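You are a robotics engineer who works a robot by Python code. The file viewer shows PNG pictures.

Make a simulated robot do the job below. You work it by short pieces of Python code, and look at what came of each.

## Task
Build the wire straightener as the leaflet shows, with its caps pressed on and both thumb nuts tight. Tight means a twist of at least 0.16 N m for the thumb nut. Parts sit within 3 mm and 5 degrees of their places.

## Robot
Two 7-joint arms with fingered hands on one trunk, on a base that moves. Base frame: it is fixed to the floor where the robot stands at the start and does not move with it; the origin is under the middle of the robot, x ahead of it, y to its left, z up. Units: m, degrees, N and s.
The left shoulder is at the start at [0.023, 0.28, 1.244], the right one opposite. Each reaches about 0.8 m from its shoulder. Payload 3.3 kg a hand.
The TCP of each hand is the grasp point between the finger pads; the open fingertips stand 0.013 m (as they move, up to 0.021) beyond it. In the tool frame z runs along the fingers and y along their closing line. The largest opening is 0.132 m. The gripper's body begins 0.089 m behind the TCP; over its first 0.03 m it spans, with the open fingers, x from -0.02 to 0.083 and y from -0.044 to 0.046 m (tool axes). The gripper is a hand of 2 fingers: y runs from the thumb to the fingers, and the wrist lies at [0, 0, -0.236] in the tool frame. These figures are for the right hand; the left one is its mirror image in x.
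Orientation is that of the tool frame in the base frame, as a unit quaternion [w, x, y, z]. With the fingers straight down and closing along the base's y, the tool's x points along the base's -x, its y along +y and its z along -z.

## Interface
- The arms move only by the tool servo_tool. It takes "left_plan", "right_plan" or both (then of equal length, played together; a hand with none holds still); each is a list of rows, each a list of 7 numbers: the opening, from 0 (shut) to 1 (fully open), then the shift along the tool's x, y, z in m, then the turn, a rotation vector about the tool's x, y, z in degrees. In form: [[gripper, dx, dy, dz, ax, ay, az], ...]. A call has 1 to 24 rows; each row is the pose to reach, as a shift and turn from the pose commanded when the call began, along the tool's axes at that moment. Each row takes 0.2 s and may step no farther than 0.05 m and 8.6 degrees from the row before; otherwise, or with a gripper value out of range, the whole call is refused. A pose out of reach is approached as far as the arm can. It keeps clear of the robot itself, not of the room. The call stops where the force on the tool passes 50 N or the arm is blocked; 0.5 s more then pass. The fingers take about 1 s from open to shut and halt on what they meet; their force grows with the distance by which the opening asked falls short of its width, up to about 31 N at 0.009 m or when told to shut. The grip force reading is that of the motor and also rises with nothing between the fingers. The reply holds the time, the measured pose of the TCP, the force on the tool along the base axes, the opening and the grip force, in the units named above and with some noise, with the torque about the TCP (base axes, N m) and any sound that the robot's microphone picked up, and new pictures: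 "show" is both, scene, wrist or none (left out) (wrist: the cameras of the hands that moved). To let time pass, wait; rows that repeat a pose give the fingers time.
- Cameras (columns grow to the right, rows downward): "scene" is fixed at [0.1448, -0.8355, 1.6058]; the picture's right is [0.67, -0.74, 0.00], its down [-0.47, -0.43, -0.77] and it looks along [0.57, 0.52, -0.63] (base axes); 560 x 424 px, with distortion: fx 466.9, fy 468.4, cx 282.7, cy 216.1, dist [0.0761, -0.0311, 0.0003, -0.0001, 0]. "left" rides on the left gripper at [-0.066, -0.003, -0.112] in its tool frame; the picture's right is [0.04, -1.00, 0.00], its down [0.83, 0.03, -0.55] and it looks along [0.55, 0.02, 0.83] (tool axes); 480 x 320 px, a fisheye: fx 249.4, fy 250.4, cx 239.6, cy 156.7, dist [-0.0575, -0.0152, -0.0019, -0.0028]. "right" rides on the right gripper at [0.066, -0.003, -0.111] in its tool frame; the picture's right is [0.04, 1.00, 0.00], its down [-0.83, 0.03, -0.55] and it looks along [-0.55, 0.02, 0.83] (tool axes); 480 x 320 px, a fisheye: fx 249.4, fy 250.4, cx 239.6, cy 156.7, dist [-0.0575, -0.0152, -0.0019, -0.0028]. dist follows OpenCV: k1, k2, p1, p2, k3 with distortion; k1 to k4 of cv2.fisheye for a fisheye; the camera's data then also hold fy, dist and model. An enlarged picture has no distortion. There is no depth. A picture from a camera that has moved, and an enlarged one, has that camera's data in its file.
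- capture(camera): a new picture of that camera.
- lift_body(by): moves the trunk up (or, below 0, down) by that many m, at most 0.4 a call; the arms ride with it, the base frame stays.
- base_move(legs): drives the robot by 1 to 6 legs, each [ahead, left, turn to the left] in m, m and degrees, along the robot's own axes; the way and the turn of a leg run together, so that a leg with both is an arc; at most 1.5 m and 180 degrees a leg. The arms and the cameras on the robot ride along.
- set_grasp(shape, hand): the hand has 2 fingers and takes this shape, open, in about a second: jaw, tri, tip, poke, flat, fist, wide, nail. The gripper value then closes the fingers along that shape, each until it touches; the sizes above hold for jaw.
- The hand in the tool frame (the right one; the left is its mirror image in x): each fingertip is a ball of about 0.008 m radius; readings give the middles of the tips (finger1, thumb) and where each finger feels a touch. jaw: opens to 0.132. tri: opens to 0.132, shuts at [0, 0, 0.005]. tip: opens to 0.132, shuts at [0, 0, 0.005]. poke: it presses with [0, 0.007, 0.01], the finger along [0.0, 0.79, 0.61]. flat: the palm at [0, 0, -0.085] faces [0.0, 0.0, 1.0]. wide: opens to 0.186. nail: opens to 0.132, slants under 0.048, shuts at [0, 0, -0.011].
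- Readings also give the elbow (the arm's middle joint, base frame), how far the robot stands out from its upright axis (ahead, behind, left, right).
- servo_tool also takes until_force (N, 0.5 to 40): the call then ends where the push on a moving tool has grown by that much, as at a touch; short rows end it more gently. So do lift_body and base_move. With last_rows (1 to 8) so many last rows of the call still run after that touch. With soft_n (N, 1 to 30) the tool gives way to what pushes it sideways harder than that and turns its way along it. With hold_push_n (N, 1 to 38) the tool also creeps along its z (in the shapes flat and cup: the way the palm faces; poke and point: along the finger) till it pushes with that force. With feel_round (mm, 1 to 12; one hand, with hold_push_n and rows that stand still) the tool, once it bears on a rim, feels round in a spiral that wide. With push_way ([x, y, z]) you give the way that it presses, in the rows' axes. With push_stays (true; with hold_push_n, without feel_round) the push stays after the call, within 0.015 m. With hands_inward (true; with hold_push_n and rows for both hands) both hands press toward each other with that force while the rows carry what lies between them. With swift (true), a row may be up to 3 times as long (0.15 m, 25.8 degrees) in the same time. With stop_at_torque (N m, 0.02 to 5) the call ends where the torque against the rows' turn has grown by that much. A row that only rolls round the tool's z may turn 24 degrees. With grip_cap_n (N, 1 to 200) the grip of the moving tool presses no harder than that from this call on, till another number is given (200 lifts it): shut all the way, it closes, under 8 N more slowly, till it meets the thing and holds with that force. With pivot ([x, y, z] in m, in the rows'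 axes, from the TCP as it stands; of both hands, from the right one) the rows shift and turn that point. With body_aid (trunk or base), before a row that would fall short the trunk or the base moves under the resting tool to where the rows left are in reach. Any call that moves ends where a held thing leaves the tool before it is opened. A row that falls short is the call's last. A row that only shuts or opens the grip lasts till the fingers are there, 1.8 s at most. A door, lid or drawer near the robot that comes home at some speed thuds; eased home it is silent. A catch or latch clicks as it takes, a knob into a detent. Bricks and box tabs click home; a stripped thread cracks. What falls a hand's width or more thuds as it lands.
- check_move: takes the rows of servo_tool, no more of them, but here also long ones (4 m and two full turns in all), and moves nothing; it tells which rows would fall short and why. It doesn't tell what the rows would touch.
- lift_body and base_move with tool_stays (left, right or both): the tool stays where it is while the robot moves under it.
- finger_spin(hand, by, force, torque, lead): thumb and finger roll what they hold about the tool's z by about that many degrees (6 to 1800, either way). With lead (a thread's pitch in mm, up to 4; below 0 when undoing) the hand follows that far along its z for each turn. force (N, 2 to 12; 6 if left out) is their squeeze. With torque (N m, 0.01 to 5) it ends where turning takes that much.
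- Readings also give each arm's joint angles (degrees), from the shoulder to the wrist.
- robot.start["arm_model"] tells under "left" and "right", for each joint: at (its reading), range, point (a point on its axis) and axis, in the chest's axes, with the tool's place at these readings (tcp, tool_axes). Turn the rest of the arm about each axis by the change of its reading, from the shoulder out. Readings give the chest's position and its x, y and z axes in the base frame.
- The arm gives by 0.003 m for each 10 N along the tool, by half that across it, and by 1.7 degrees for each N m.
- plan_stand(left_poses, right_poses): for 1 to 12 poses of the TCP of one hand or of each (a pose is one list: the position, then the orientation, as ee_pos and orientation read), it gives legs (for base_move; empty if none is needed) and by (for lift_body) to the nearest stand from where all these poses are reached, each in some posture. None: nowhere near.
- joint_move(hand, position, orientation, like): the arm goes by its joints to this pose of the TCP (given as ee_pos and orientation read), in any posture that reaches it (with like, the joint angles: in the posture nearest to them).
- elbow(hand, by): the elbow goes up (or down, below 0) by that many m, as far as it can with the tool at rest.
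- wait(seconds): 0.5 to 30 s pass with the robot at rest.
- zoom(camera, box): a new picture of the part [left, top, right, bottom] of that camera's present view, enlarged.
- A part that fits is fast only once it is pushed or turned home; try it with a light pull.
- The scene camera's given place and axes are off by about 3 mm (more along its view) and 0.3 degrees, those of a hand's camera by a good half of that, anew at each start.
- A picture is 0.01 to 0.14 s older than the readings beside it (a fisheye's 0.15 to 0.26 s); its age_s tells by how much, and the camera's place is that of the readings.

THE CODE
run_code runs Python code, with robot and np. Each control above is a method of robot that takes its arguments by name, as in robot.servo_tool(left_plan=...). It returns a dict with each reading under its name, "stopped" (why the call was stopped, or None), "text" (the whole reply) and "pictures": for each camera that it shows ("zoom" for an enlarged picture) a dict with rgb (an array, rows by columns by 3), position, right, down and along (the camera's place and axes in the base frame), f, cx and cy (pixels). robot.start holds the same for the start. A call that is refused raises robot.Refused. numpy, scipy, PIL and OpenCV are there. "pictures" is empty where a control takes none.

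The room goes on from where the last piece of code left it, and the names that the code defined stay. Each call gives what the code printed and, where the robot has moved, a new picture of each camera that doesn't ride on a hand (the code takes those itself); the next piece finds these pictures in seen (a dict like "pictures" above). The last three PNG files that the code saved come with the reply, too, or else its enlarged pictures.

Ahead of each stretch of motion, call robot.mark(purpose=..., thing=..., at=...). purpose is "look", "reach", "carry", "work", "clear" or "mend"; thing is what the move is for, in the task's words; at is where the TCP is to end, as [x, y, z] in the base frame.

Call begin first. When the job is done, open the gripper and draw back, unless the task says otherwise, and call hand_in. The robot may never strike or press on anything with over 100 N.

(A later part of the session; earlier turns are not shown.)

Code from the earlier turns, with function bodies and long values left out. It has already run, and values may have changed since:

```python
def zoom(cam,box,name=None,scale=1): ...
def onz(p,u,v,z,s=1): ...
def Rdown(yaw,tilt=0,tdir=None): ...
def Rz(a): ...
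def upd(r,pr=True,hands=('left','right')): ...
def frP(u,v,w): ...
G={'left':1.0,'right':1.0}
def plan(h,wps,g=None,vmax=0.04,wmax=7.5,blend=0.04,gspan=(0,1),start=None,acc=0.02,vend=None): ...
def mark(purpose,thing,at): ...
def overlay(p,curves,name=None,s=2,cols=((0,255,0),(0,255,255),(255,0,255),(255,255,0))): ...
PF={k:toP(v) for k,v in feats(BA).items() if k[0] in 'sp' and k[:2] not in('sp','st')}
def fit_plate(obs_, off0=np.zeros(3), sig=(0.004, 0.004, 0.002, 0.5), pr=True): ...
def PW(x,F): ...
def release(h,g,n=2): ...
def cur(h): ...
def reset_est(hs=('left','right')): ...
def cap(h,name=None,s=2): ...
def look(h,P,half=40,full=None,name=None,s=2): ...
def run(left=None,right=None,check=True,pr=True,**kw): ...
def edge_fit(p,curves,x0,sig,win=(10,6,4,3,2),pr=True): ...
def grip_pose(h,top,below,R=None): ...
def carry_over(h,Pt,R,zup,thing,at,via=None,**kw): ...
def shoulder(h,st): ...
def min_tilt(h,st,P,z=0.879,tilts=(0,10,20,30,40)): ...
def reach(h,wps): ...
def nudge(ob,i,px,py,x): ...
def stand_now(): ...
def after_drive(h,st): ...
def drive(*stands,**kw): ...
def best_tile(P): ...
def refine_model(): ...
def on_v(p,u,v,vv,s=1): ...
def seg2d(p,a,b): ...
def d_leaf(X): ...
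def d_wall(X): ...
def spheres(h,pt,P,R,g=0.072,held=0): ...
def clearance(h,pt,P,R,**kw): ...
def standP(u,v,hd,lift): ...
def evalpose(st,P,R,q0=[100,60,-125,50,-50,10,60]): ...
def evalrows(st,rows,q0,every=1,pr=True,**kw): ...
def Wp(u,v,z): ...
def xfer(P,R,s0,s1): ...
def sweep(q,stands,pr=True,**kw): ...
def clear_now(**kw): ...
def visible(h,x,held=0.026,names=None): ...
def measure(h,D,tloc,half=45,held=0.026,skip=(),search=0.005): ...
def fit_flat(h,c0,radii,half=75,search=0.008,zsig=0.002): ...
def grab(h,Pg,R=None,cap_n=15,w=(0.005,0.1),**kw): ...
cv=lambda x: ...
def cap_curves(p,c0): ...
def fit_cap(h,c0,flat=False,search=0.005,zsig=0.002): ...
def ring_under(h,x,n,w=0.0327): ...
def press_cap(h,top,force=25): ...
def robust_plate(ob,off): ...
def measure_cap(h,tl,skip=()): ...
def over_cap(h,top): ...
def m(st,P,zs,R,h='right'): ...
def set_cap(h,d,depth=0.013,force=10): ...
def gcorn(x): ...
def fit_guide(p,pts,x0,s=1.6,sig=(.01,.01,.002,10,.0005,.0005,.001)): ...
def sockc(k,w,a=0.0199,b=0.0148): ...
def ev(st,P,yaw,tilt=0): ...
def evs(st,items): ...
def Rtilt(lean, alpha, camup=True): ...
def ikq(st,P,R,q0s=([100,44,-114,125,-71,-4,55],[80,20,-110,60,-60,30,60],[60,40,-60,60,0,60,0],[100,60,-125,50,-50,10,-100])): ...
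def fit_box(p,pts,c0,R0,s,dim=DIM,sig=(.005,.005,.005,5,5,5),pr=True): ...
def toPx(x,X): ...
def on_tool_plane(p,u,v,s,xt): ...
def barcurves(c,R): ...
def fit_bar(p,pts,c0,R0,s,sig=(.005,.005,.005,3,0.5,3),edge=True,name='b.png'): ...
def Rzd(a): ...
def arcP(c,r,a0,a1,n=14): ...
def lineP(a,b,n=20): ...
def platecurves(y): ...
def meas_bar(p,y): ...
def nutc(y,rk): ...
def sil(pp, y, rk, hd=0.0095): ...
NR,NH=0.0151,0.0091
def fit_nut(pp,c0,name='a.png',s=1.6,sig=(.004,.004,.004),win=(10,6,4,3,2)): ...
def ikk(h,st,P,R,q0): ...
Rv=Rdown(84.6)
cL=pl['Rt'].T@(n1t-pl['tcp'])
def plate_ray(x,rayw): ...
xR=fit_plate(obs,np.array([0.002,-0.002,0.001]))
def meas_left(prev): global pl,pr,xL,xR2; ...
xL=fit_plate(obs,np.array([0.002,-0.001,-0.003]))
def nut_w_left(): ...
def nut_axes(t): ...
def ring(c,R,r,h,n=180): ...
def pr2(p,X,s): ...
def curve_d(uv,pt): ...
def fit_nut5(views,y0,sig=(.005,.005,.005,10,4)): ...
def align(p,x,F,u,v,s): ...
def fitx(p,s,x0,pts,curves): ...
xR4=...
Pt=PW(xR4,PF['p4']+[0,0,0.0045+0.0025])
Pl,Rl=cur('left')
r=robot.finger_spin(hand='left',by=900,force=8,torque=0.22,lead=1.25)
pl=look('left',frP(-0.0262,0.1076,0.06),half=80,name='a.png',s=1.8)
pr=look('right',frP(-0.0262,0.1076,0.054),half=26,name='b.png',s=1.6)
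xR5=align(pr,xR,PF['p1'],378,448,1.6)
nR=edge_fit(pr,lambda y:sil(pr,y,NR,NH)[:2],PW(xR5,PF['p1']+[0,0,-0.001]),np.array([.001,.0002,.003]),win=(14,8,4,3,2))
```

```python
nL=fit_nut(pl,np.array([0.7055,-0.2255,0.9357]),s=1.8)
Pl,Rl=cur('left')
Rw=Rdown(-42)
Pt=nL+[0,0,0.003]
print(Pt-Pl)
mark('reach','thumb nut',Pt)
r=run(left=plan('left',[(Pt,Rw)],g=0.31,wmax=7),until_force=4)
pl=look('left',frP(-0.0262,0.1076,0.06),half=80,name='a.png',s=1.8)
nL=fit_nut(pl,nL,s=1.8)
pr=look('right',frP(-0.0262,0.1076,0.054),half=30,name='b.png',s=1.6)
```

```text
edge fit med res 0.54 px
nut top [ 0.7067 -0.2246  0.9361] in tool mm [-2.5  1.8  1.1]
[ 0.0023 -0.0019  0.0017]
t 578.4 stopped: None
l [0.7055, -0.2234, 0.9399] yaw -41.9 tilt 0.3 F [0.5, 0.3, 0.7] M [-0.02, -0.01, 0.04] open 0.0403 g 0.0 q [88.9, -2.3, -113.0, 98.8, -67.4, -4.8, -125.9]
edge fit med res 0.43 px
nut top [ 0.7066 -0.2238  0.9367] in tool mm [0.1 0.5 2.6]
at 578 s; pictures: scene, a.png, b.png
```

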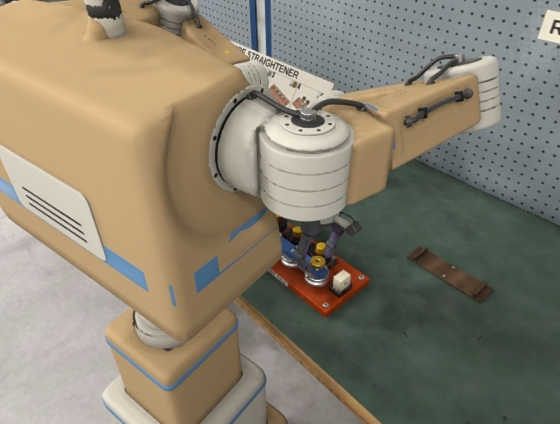

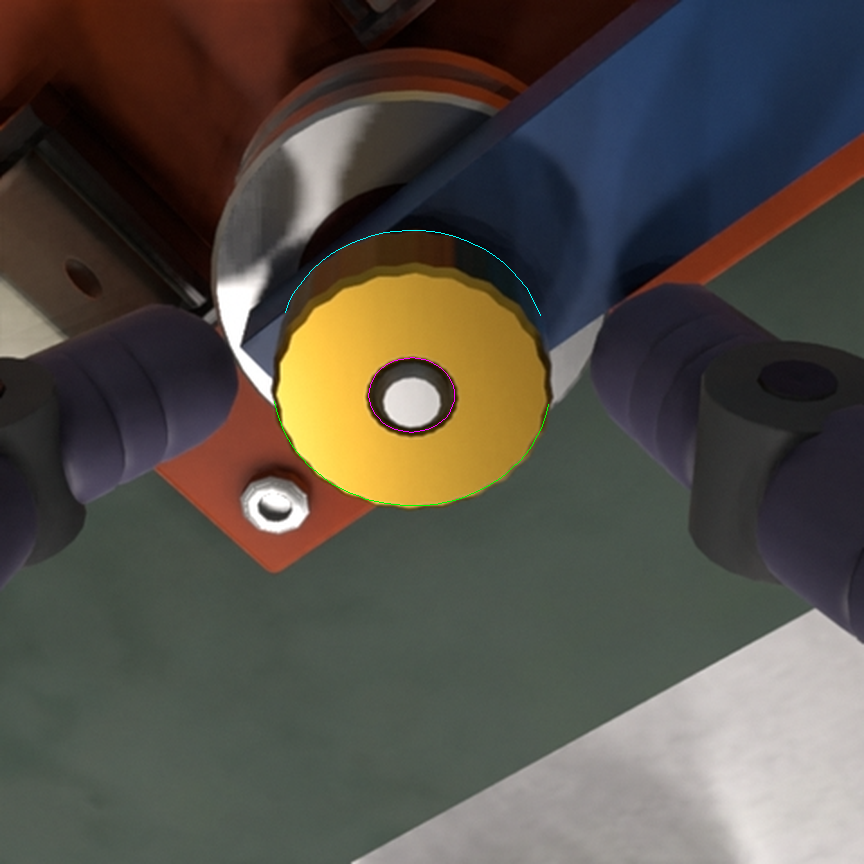

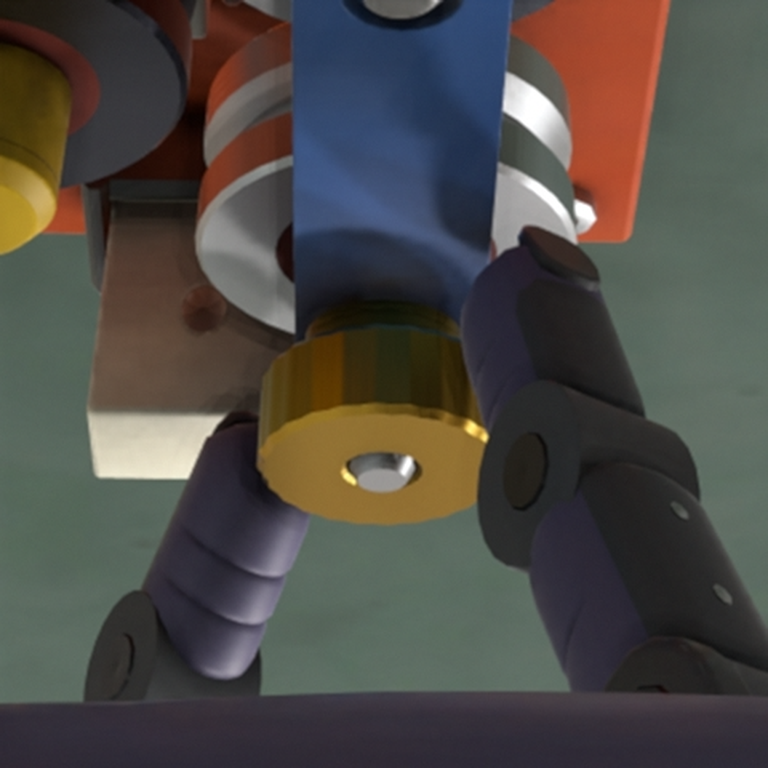

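```python
Pl,Rl=cur('left')
mark('work','thumb nut',Pl)
r=run(left=release('left',0.0,3),grip_cap_n=25)
print(r['left_ft_torque'],r['left_mean force'] if 'left_mean force' in r else None)
pa=look('left',frP(-0.0262,0.1076,0.06),half=50,name='a.png',s=1.6)
r=robot.servo_tool(left_plan=[[0,0,0,0,0,0,1.0*(i+1)] for i in range(24)],stop_at_torque=0.24)
upd(r);reset_est(('left',))
print(r['text'].split('\n')[0:8])
pb=look('left',frP(-0.0262,0.1076,0.06),half=50,name='b.png',s=1.6)
```

```text
t 580.0 stopped: None
l [0.7048, -0.2244, 0.9386] yaw -42.2 tilt 0.3 F [-1.6, -0.7, -0.6] M [0.0, 0.0, 0.0] open 0.0246 g 24.7 q [88.8, -2.5, -113.1, 98.5, -67.3, -4.8, -126.1]
[0.0, 0.0, 0.0] [-0.25, -0.4, 0.32]
t 585.1 stopped: None
l [0.7051, -0.2243, 0.9387] yaw -65.8 tilt 0.3 F [-2.4, -0.8, -0.5] M [-0.02, -0.01, 0.03] open 0.0245 g 25.1 q [91.1, -3.4, -116.1, 98.9, -63.8, -3.0, -148.8]
r [0.6849, -0.4408, 0.9502] yaw 84.6 tilt 0.2 F [0.2, 0.3, -0.4] M [0.03, -0.02, -0.01] open 0.042 g 0.1 q [89.3, 16.2, -113.0, 123.2, -70.8, -13.3, 24.8]
['clock: 585.1', 'left_ee_pos: [0.7051, -0.2243, 0.9387]', 'left_orientation: [0.0, 0.543, 0.84, -0.003]', 'left_wrist_force: [-2.4, -0.8, -0.5]', 'left_ft_torque: [-0.02, -0.01, 0.03]', 'left_opening: 0.0245', 'left_grasp_force: 25.1', 'left_shape: tip']
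at 585 s; pictures: scene, a.png, b.png
```

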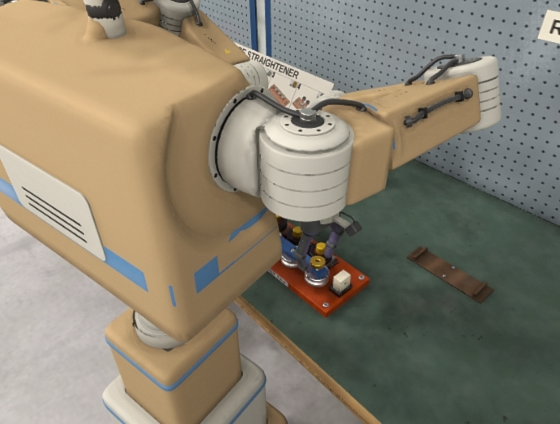

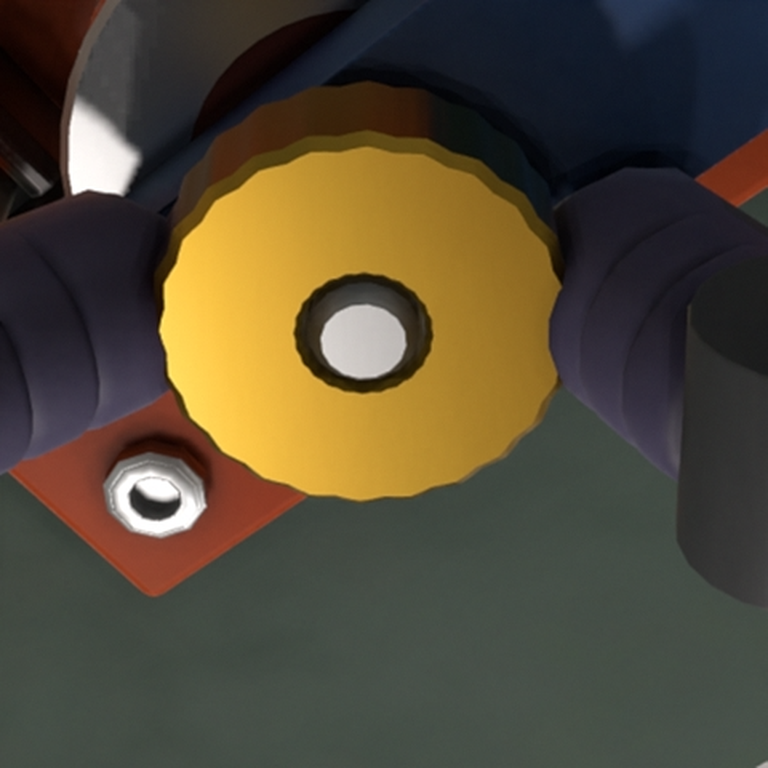

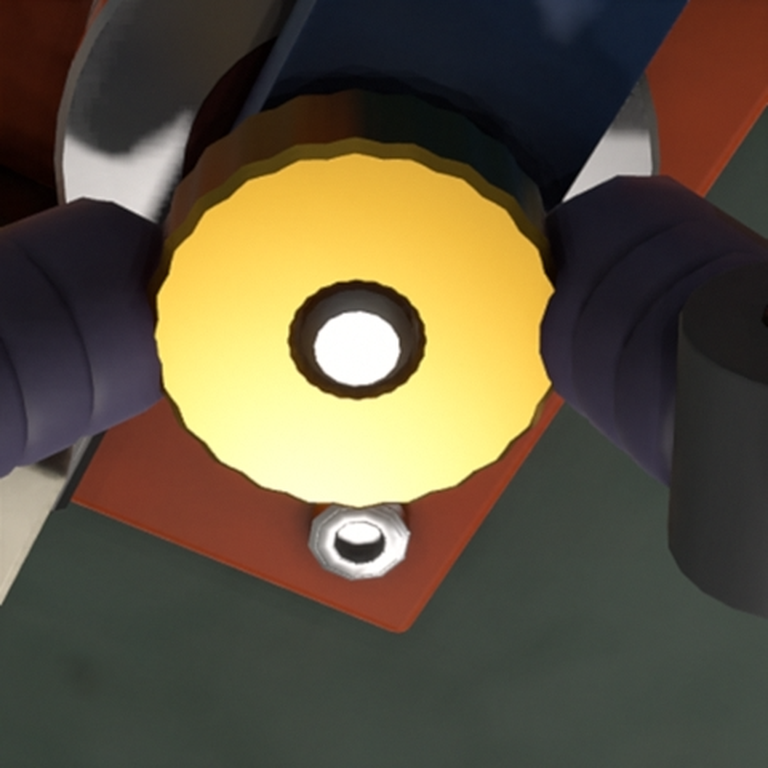

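```python
def turn(h,deg,step=2.0,tq=0.24,capn=14):
    n=int(round(deg/step))
    r=robot.servo_tool(**{h+'_plan':[[0,0,0,0,0,0,step*(i+1)] for i in range(n)]},stop_at_torque=tq,grip_cap_n=capn)
    upd(r,hands=(h,));reset_est((h,))
    ex=[l for l in r['text'].split('\n') if not l.startswith(('left','right','chest','trunk','robot','stands','clock'))]
    if ex:print(ex)
    return r
def torque(h,n=8):
    v=[robot.capture(camera=h).get(h+'_ft_torque') for _ in range(n)]
    return v
r=turn('left',18)
```

```text
t 587.7 stopped: None
l [0.7064, -0.2249, 0.9388] yaw -84.3 tilt 0.5 F [-0.1, 0.5, 0.6] M [-0.02, 0.03, 0.04] open 0.0235 g 14.1 q [93.0, -4.1, -118.4, 99.5, -60.9, -1.8, -166.2]
at 588 s; pictures: scene
```

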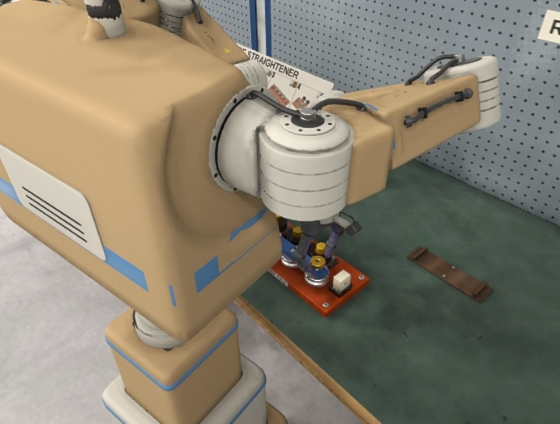

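```python
def windback(h,deg,g=0.31,up=0.004):
    n=int(np.ceil(deg/23.5))
    rows=[[g,0,0,0,0,0,0]]*2+[[g,0,0,-up,0,0,0]]+[[g,0,0,-up,0,0,-deg*(i+1)/n] for i in range(n)]+[[g,0,0,0,0,0,-deg]]
    c=robot.check_move(**{h+'_plan':rows})
    assert 'every row is in reach' in c['text'],c['text']
    r=robot.servo_tool(**{h+'_plan':rows});G[h]=g
    upd(r,hands=(h,));reset_est((h,));return r
r=windback('left',216)
pl=look('left',frP(-0.0262,0.1076,0.06),half=80,name='a.png',s=1.8)
nL=fit_nut(pl,nL,s=1.8)
pr=look('right',frP(-0.0262,0.1076,0.054),half=30,name='b.png',s=1.6)
```

```text
t 591.8 stopped: None
l [0.7054, -0.226, 0.9416] yaw 131.9 tilt 0.5 F [0.0, 0.1, 0.4] M [0.0, 0.04, 0.0] open 0.0407 g 0.0 q [86.6, -1.4, -109.8, 98.0, -70.5, -6.4, 46.7]
edge fit med res 0.62 px
nut top [ 0.7051 -0.2268  0.937 ] in tool mm [0.4 0.7 4.6]
at 592 s; pictures: scene, a.png, b.png
```

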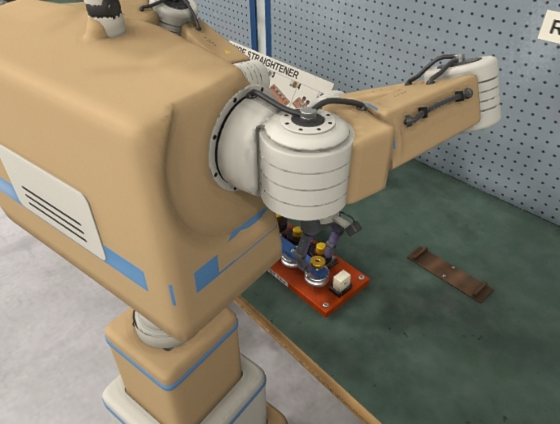

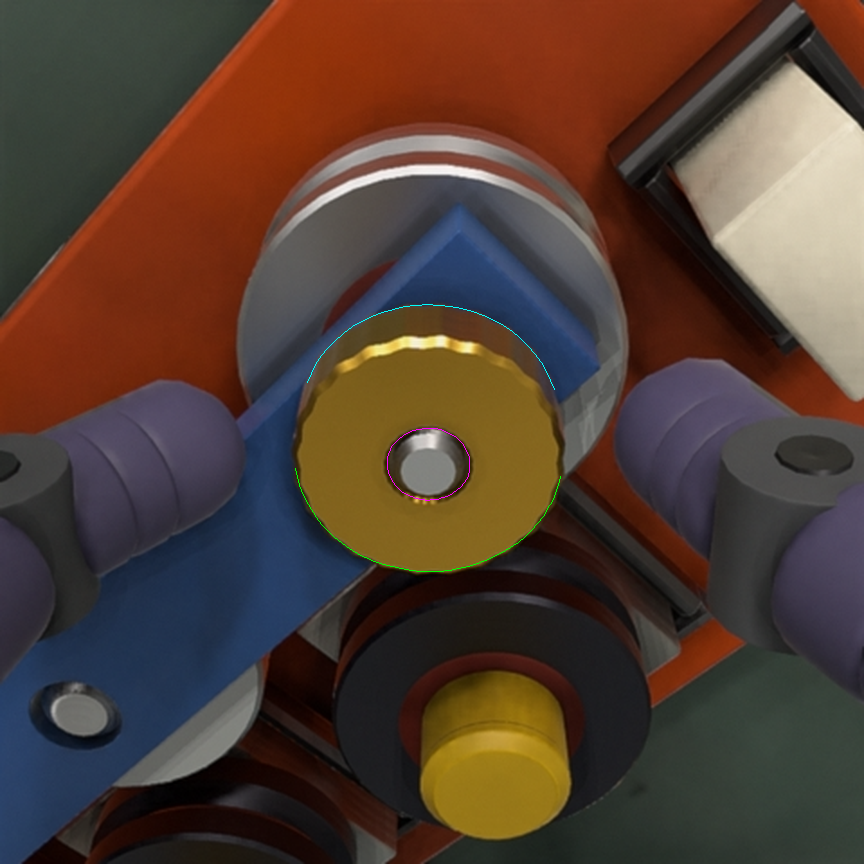

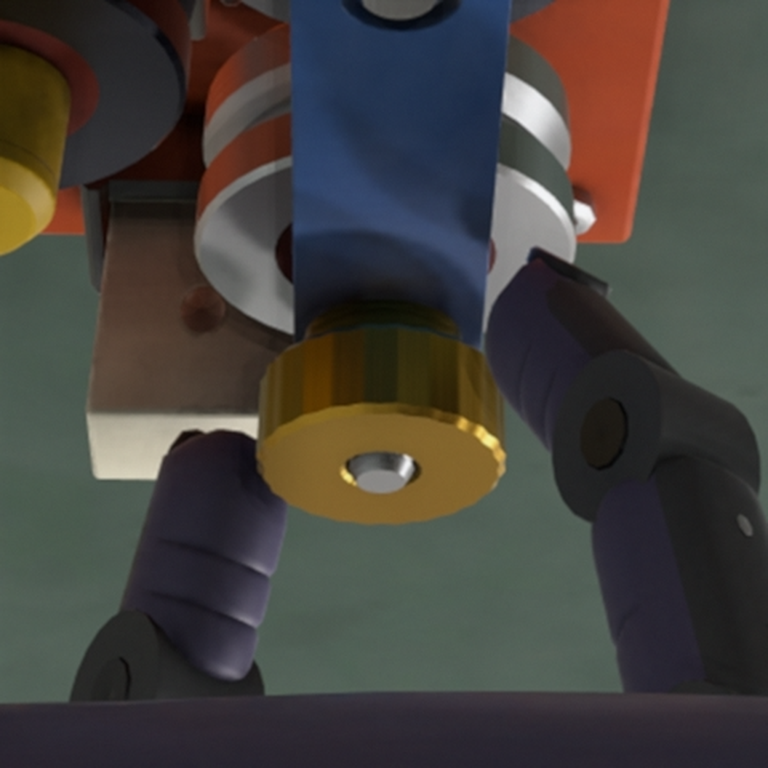

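```python
r=robot.servo_tool(left_plan=[[0.31,0.0003,0.0003,0.0015,0,0,0]]+[[0,0.0003,0.0003,0.0015,0,0,0]]*3,grip_cap_n=14);G['left']=0.0
upd(r,hands=('left',));reset_est(('left',))
assert r['left_opening']>0.022
r=turn('left',48)
if r['stopped'] is None and abs(r['left_ft_torque'][2])<0.2: r=turn('left',48)
pl=look('left',frP(-0.0262,0.1076,0.06),half=80,name='a.png',s=1.8)
```

```text
t 593.4 stopped: None
l [0.7071, -0.2241, 0.9386] yaw 131.7 tilt 0.5 F [1.3, -0.3, 0.1] M [0.0, -0.04, -0.01] open 0.0242 g 13.6 q [86.4, -1.4, -110.0, 97.8, -70.3, -6.5, 46.3]
t 601.2 stopped: stopped in row 22 (left hand): the torque grew by the amount asked; the commanded pose is now the measured one
l [0.7068, -0.2255, 0.9389] yaw 90.2 tilt 0.5 F [0.8, 0.8, 0.5] M [0.02, 0.04, 0.23] open 0.0221 g 14.0 q [90.0, -3.4, -115.6, 98.1, -64.3, -3.6, 6.6]
['stopped in row 22 (left hand): the torque grew by the amount asked; the commanded pose is now the measured one']
at 601 s; pictures: scene, a.png
```

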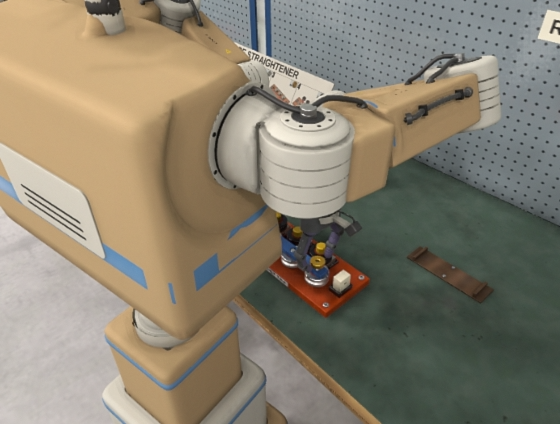

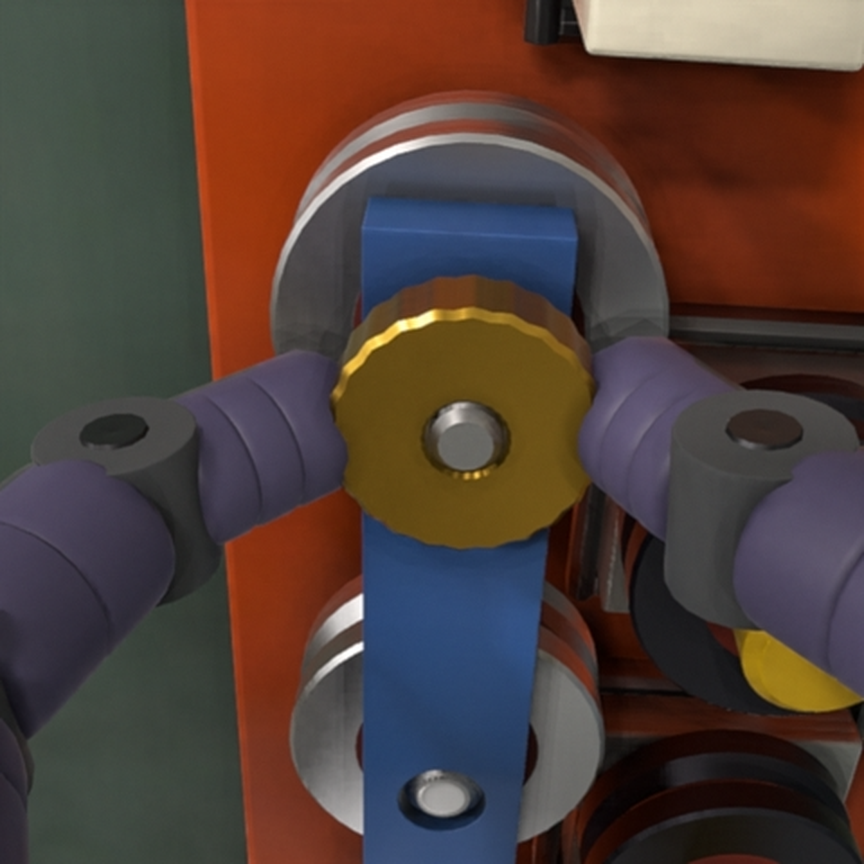

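```python
print(r.get('left_touch'))
v=[]
for i in range(6):
    c=robot.capture(camera='left')
    v.append(c.get('left_ft_torque'))
print(v)
if v[0] is None:
    v=[robot.wait(seconds=0.5)['left_ft_torque'] for i in range(3)];print(v)
```

```text
[[-0.0013, 0.0156, 0.0046], [0.0003, -0.0144, 0.0051]]
[None, None, None, None, None, None]
[[0.03, 0.04, 0.25], [0.02, -0.02, 0.24], [0.01, 0.0, 0.21]]
at 603 s; pictures: scene
```

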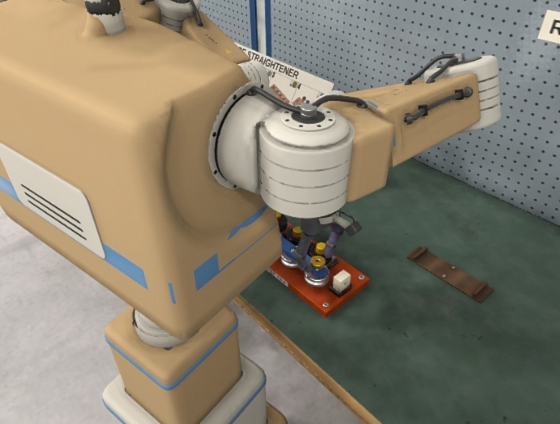

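```python
mark('clear','thumb nut',Wp(-0.03,0.19,1.02))
r=run(left=release('left',0.33,3))
assert r['left_opening']>0.038 and r['left_grasp_force']<2
s=1.8
pr=look('right',frP(-0.0264,-0.1076,0.06),half=110,name='a.png',s=1.8)
```

```text
t 604.3 stopped: None
l [0.7066, -0.2258, 0.9389] yaw 89.8 tilt 0.5 F [0.0, 0.4, 0.5] M [0.0, -0.02, 0.01] open 0.0438 g 0.2 q [90.0, -3.4, -115.6, 98.1, -64.3, -3.6, 6.3]
at 604 s; pictures: scene, a.png
```

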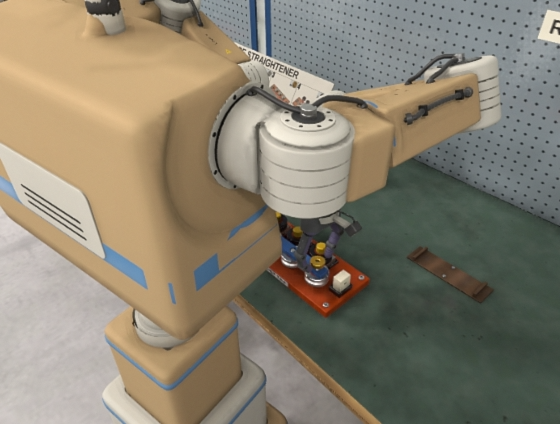

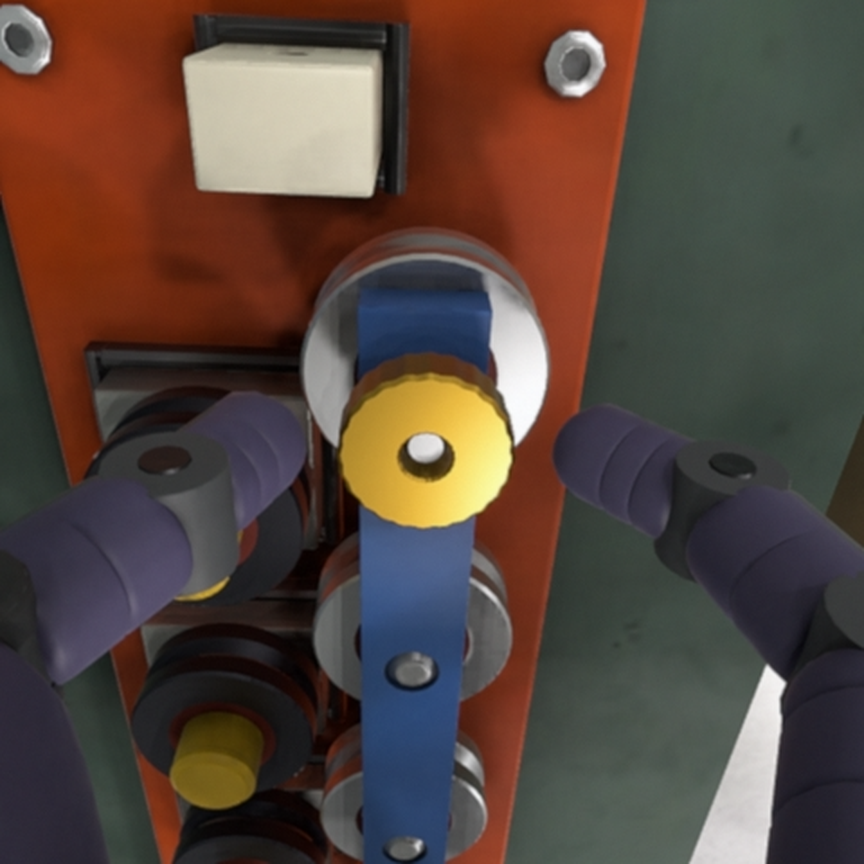

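```python
obs=[(pr,PF['sFR'],575,63,s),(pr,PF['sBR'],21,39,s),(pr,PF['p3'],412,667,s),(pr,PF['p2'],404,845,s),(pr,PF['p4'],426,445,s)]
xR=fit_plate(obs,np.array([0.001,-0.002,0.001]))
tp=toPx(xR,pr['tcp'])-PF['p4'];print('tcp rel stud tip',tp*1000)
nt=fit_nut(pr,PW(xR,PF['p4']+[0,0,0.0045]),s=1.8);print(toPx(xR,nt)-PF['p4'])
Pr,Rr=cur('right');Pl,Rl=cur('left')
Pt=PW(xR,PF['p4']+[0,0,0.0045+0.002]);print((Pt-Pr)*1000)
```

```text
plate off mm [ 0.8867 -2.169   0.164 ] dyaw -0.06 res px [ 0.1  0.1  1.3 -0.8  0.6  2.   1.  -0.1 -2.3 -0.7]
tcp rel stud tip [-0.0339 -1.583   8.5197]
edge fit med res 0.27 px
nut top [ 0.6835 -0.4392  0.9443] in tool mm [-2.2  0.4  5.1]
[-0.0004  0.0006  0.0034]
[ 0.1836  1.5727 -2.0197]
at 604 s; pictures: a.png
```

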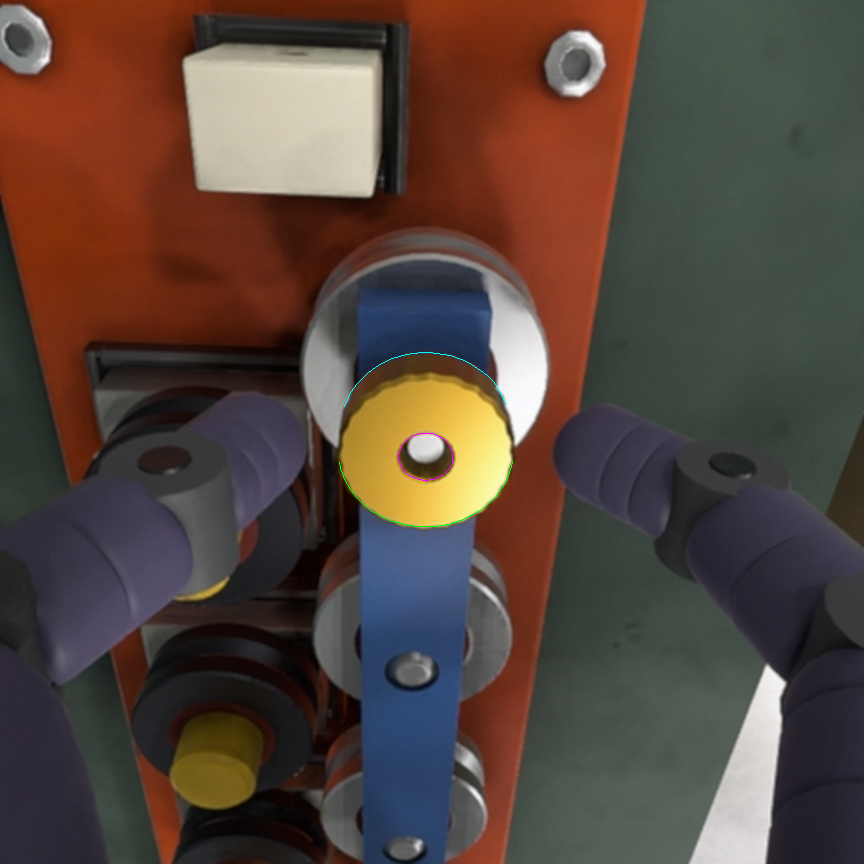

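```python
L=plan('left',[(Pl+[0,0,0.035],Rl),(Wp(-0.03,0.19,1.02),Rv)],g=0.4,gspan=(0.4,1),vmax=0.03,acc=0.012,blend=0.02)
Rr_=plan('right',[(Pt,Rdown(112))],g=0.31,wmax=6)
mark('clear','thumb nut',Wp(-0.03,0.19,1.02))
r=run(left=L,right=Rr_)
c=robot.check_move(right_plan=[[0.31,0,0,0,0,0,20*(i+1)] for i in range(8)]);print(c['text'])
pr=look('right',frP(-0.0264,-0.1076,0.06),half=110,name='a.png',s=1.8)
nt=fit_nut(pr,nt,s=1.8)
pl=look('left',frP(-0.0264,-0.1076,0.056),half=24,name='b.png',s=1.6)
```

```text
t 606.4 stopped: None
l [0.7064, -0.1401, 1.0184] yaw 84.6 tilt 0.2 F [-1.0, 0.1, 0.2] M [0.01, 0.03, 0.03] open 0.0523 g 0.1 q [102.1, 14.8, -110.3, 118.4, -69.6, 1.9, 2.3]
r [0.6831, -0.4404, 0.9488] yaw 111.9 tilt 0.5 F [0.4, -1.8, 0.9] M [0.01, -0.01, 0.0] open 0.042 g 0.0 q [89.2, 15.2, -114.4, 122.1, -69.6, -13.4, -2.9]
every row is in reach
right fingertips at the last pose, as now bent (base frame): [[0.705, -0.422, 0.943], [0.662, -0.46, 0.944]]
edge fit med res 0.38 px
nut top [ 0.6834 -0.44    0.9445] in tool mm [-0.   0.2  3.3]
at 606 s; pictures: scene, a.png, b.png
```

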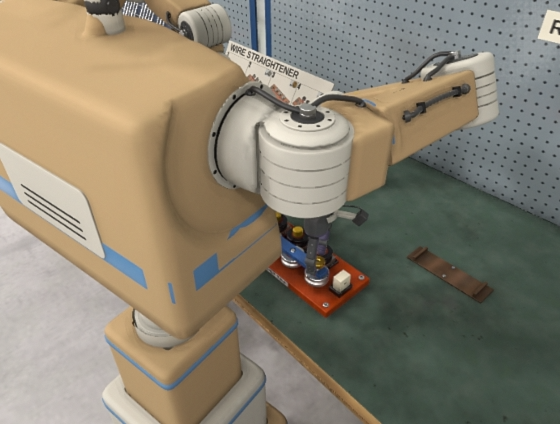

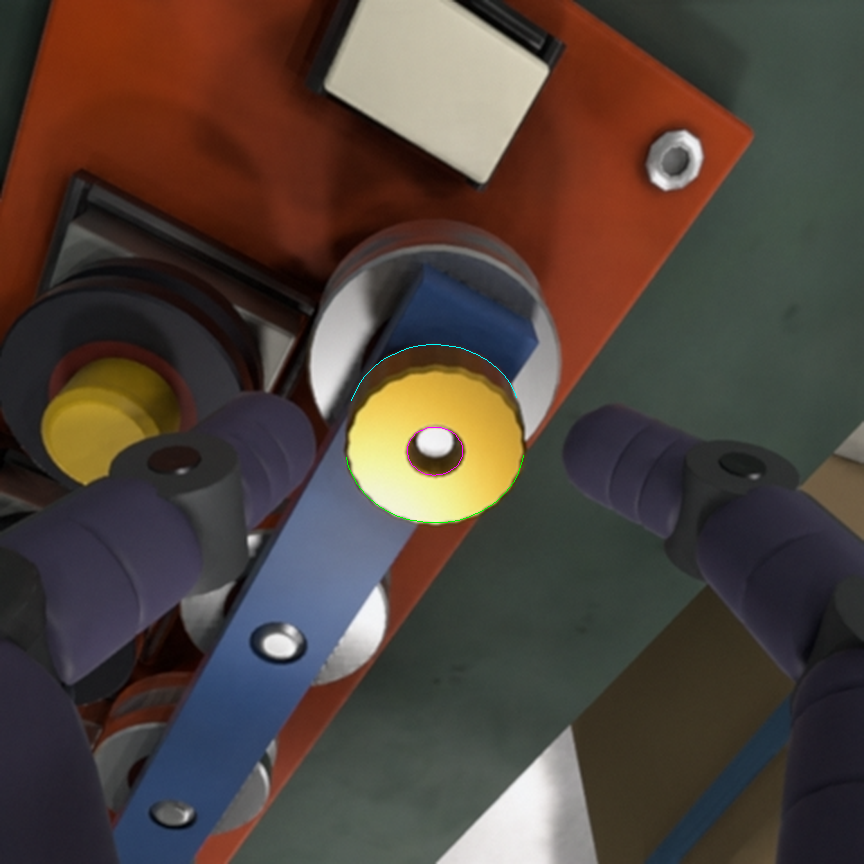

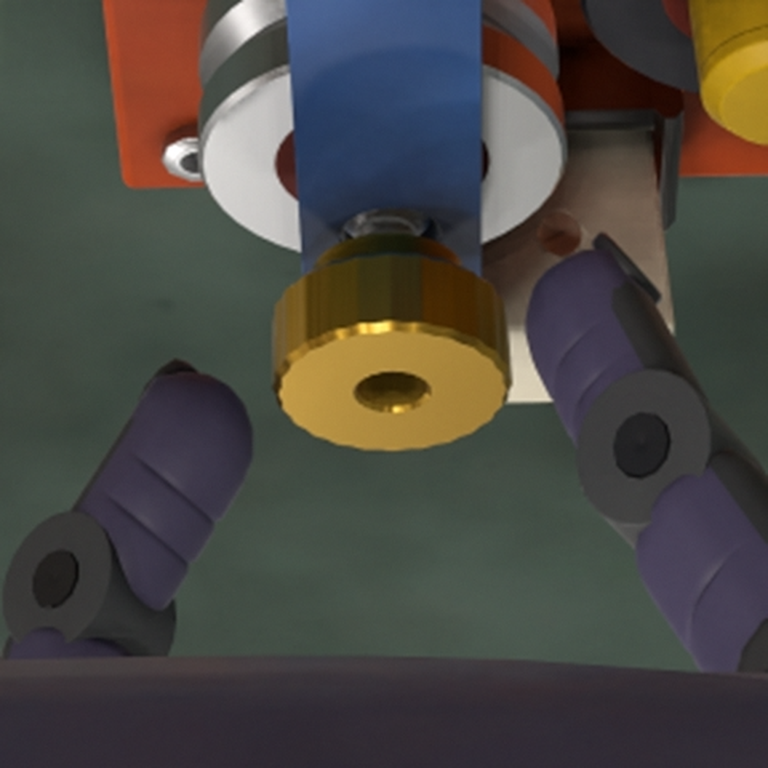

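```python
Pr,Rr=cur('right')
mark('work','thumb nut',Pr-[0,0,0.0055])
r=robot.finger_spin(hand='right',by=1240,force=6,torque=0.22,lead=1.25)
print(r['stopped']);print('\n'.join(l for l in r['text'].split('\n') if not l.startswith(('left','chest','trunk','robot','stands'))))
upd(r,hands=('right',));reset_est(('right','left'));G['right']=r['right_opening']/0.132
pr=look('right',frP(-0.0264,-0.1076,0.06),half=110,name='a.png',s=1.8)
nt=fit_nut(pr,pr['tcp']+pr['Rt']@np.array([0,0,0.003]),s=1.8)
pl=look('left',frP(-0.0264,-0.1076,0.056),half=24,name='b.png',s=1.6)
```

```text
None
clock: 666.6
right_ee_pos: [0.6841, -0.4398, 0.9433]
right_orientation: [-0.003, 0.328, 0.945, -0.003]
right_wrist_force: [0.8, 0.8, -0.4]
right_mean force: [0.21, 0.08, -0.23]
right_ft_torque: [0.05, 0.0, 0.02]
right_opening: 0.0387
right_grasp_force: 0.0
right_shape: tip
right_fingertips: [[-0.0005, 0.0274, 0.005], [-0.0005, -0.0279, 0.0053]]
right_joint angles: [76.5, 19.0, -99.1, 120.0, -84.8, -17.7, 143.7]
right_elbow: [0.7362, -0.6304, 1.2727]
fingers rolled: 1050.0
strokes: 7
t 666.6 stopped: None
r [0.6841, -0.4398, 0.9433] yaw -38.3 tilt 0.5 F [0.8, 0.8, -0.4] M [0.05, 0.0, 0.02] open 0.0387 g 0.0 q [76.5, 19.0, -99.1, 120.0, -84.8, -17.7, 143.7]
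edge fit med res 0.43 px
nut top [ 0.6853 -0.4393  0.9403] in tool mm [-0.7  1.2  3. ]
at 667 s; pictures: scene, a.png, b.png
```

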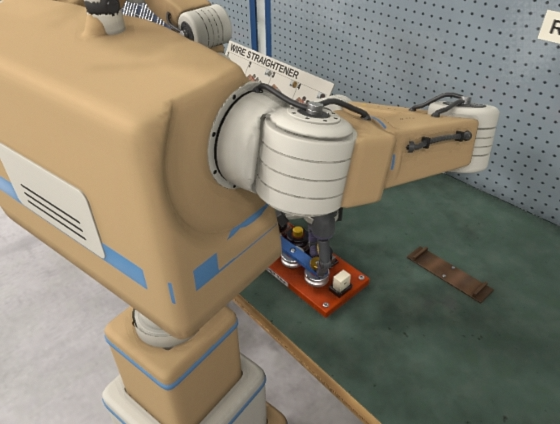

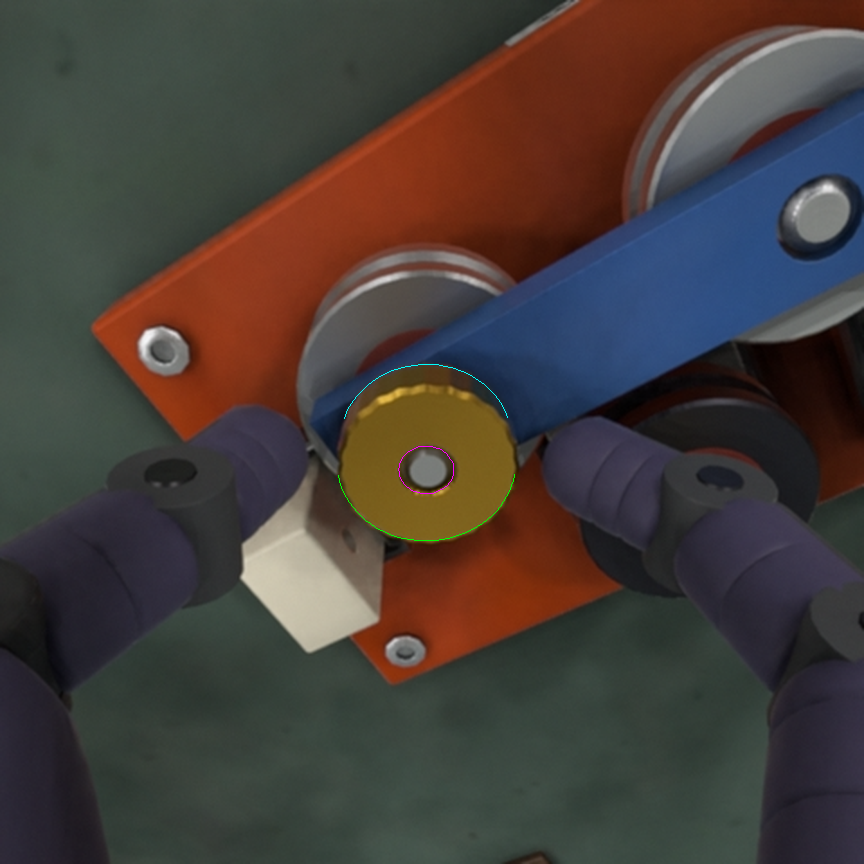

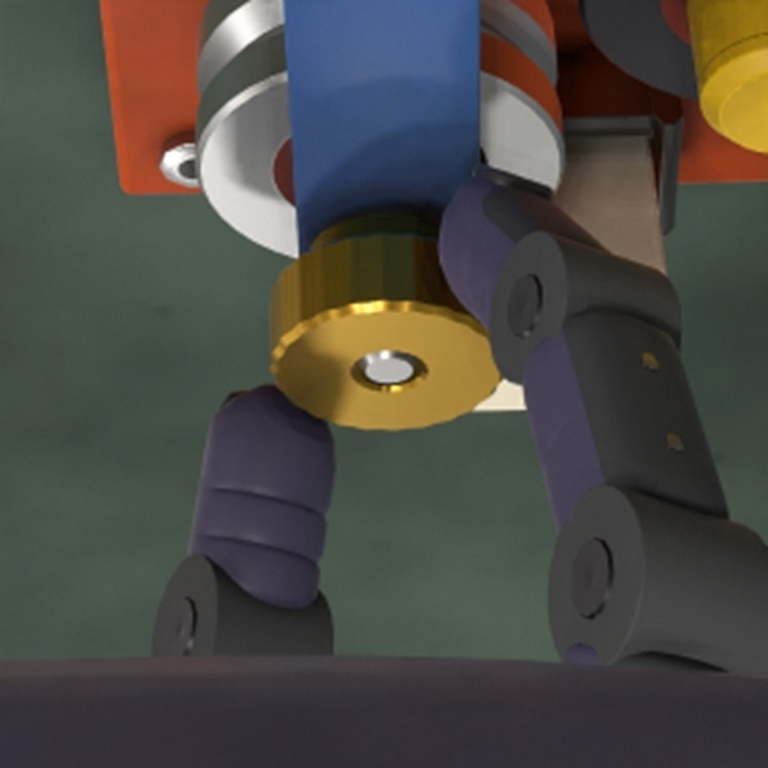

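```python
xL2=align(pl,xL,PF['p4'],387,368,1.6)
nR=edge_fit(pl,lambda y:sil(pl,y,NR,NH)[:2],PW(xL2,PF['p4']+[0,0,0.0005]),np.array([.001,.0002,.003]),win=(8,4,3,2))
print('nut top w',toPx(xL2,nR))
mark('work','thumb nut',cur('right')[0])
r=windback('right',275,g=0.30,up=0.002)
pr=look('right',frP(-0.0264,-0.1076,0.06),half=110,name='a.png',s=1.8)
nt=fit_nut(pr,pr['tcp']+pr['Rt']@np.array([0,0,0.003]),s=1.8)
```

```text
shift [-1.2  0.1  0. ]
edge fit med res 0.35 px
nut top w [-0.0262 -0.1075  0.0604]
t 670.3 stopped: None
r [0.6853, -0.4405, 0.9443] yaw -123.3 tilt 0.3 F [-1.0, 0.6, 0.8] M [0.01, 0.0, -0.01] open 0.0387 g 0.0 q [96.7, 10.8, -125.9, 122.0, -56.7, -11.6, -127.0]
edge fit med res 0.82 px
nut top [ 0.6816 -0.4482  0.9294] in tool mm [-8.4  1.2 15. ]
at 670 s; pictures: scene, a.png
```

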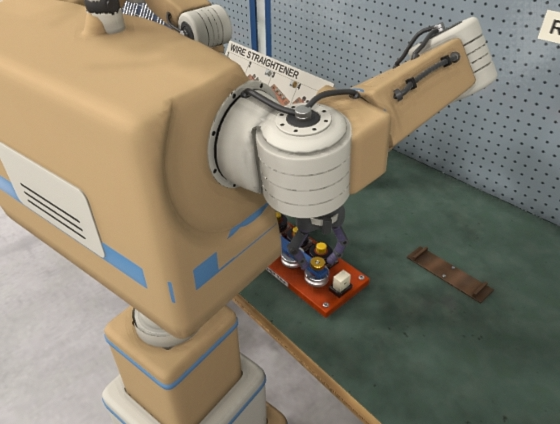

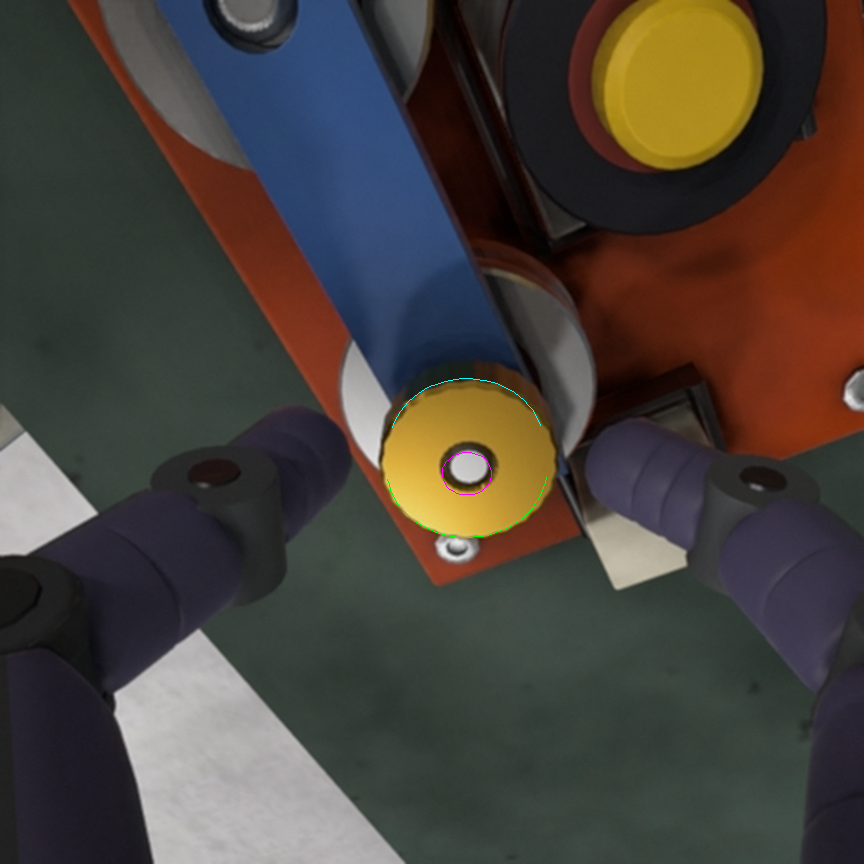

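```python
def fit_top(pp,c0,s=1.8,name='a.png'):
    def cv(y):
        d=y-pp['position'];a0=np.degrees(np.arctan2(d[1],d[0]))
        return [arcP(y-[0,0,0.0006],0.0149,a0-95,a0+95,44)]
    yh=edge_fit(pp,cv,np.array(c0,float),np.array([.003,.003,.003]),win=(6,4,3,2))
    overlay(pp,sil(pp,yh,NR,NH),name,s=s);print('nut top',yh,'in tool mm',np.round(pp['Rt'].T@(yh-pp['tcp'])*1000,1));return yh
c0=onz(pr,468,467,pr['tcp'][2]-0.004,1.8);print(pr['Rt'].T@(c0-pr['tcp'])*1000)
nt=fit_top(pr,c0)
pl=look('left',frP(-0.0264,-0.1076,0.056),half=24,name='b.png',s=1.6)
```

```text
[-0.5302  0.8955  4.0003]
edge fit med res 0.24 px
nut top [ 0.6851 -0.4426  0.9385] in tool mm [-1.8  1.   5.8]
at 670 s; pictures: a.png, b.png
```

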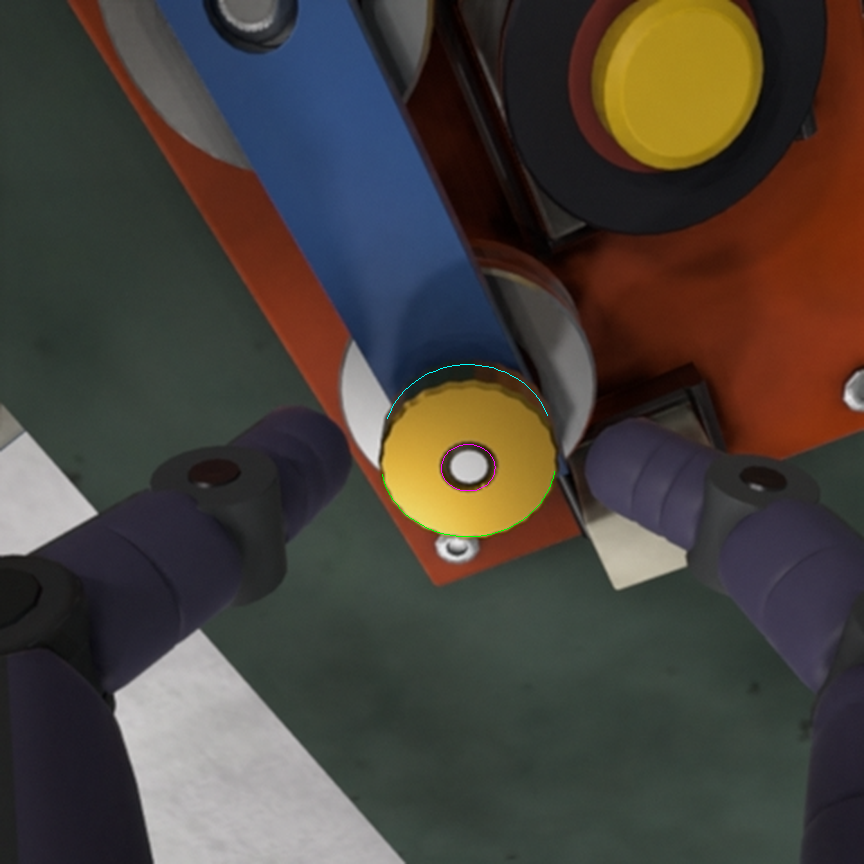

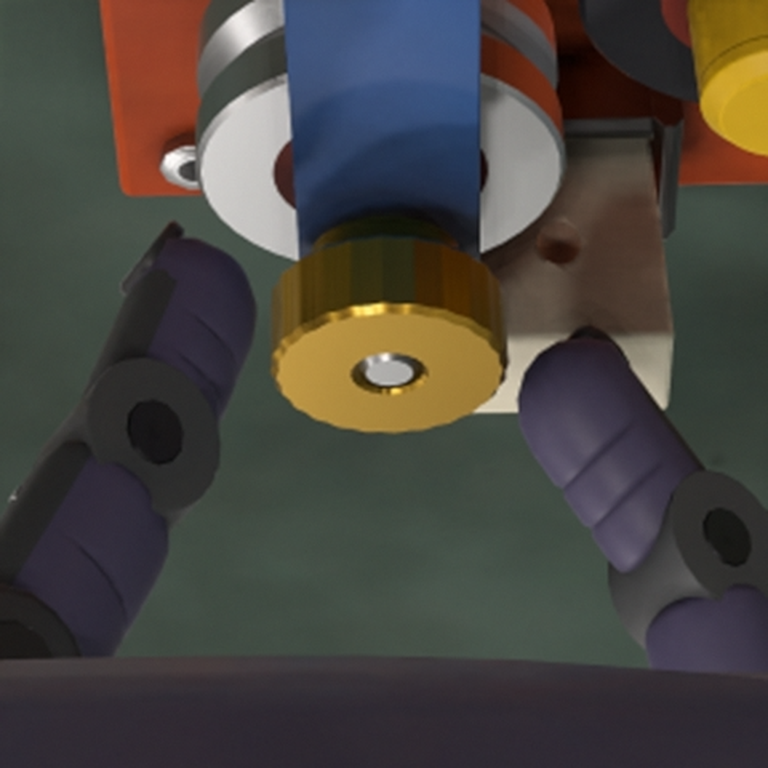

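```python
d=[-0.0005,0.0006,0.0]
r=robot.servo_tool(right_plan=[[0.30]+d+[0,0,0]]+[[0]+d+[0,0,0]]*3,grip_cap_n=10);G['right']=0.0
upd(r,hands=('right',));reset_est(('right',))
assert r['right_opening']>0.022
r=turn('right',270,step=11.25,tq=0.2,capn=10)
pr=look('right',frP(-0.0264,-0.1076,0.06),half=110,name='a.png',s=1.8)
pl=look('left',frP(-0.0264,-0.1076,0.056),half=24,name='b.png',s=1.6)
```

```text
t 672.0 stopped: None
r [0.6853, -0.4408, 0.9445] yaw -123.3 tilt 0.3 F [-0.2, 0.3, -0.3] M [-0.02, -0.01, 0.02] open 0.0247 g 9.9 q [96.7, 10.9, -125.9, 122.0, -56.7, -11.6, -126.9]
t 677.8 stopped: None
r [0.6851, -0.4408, 0.9441] yaw -33.2 tilt 0.1 F [1.0, 2.0, -0.2] M [0.0, 0.01, 0.05] open 0.0247 g 9.8 q [88.8, 15.8, -114.2, 122.3, -69.6, -14.2, 141.8]
at 678 s; pictures: scene, a.png, b.png
```

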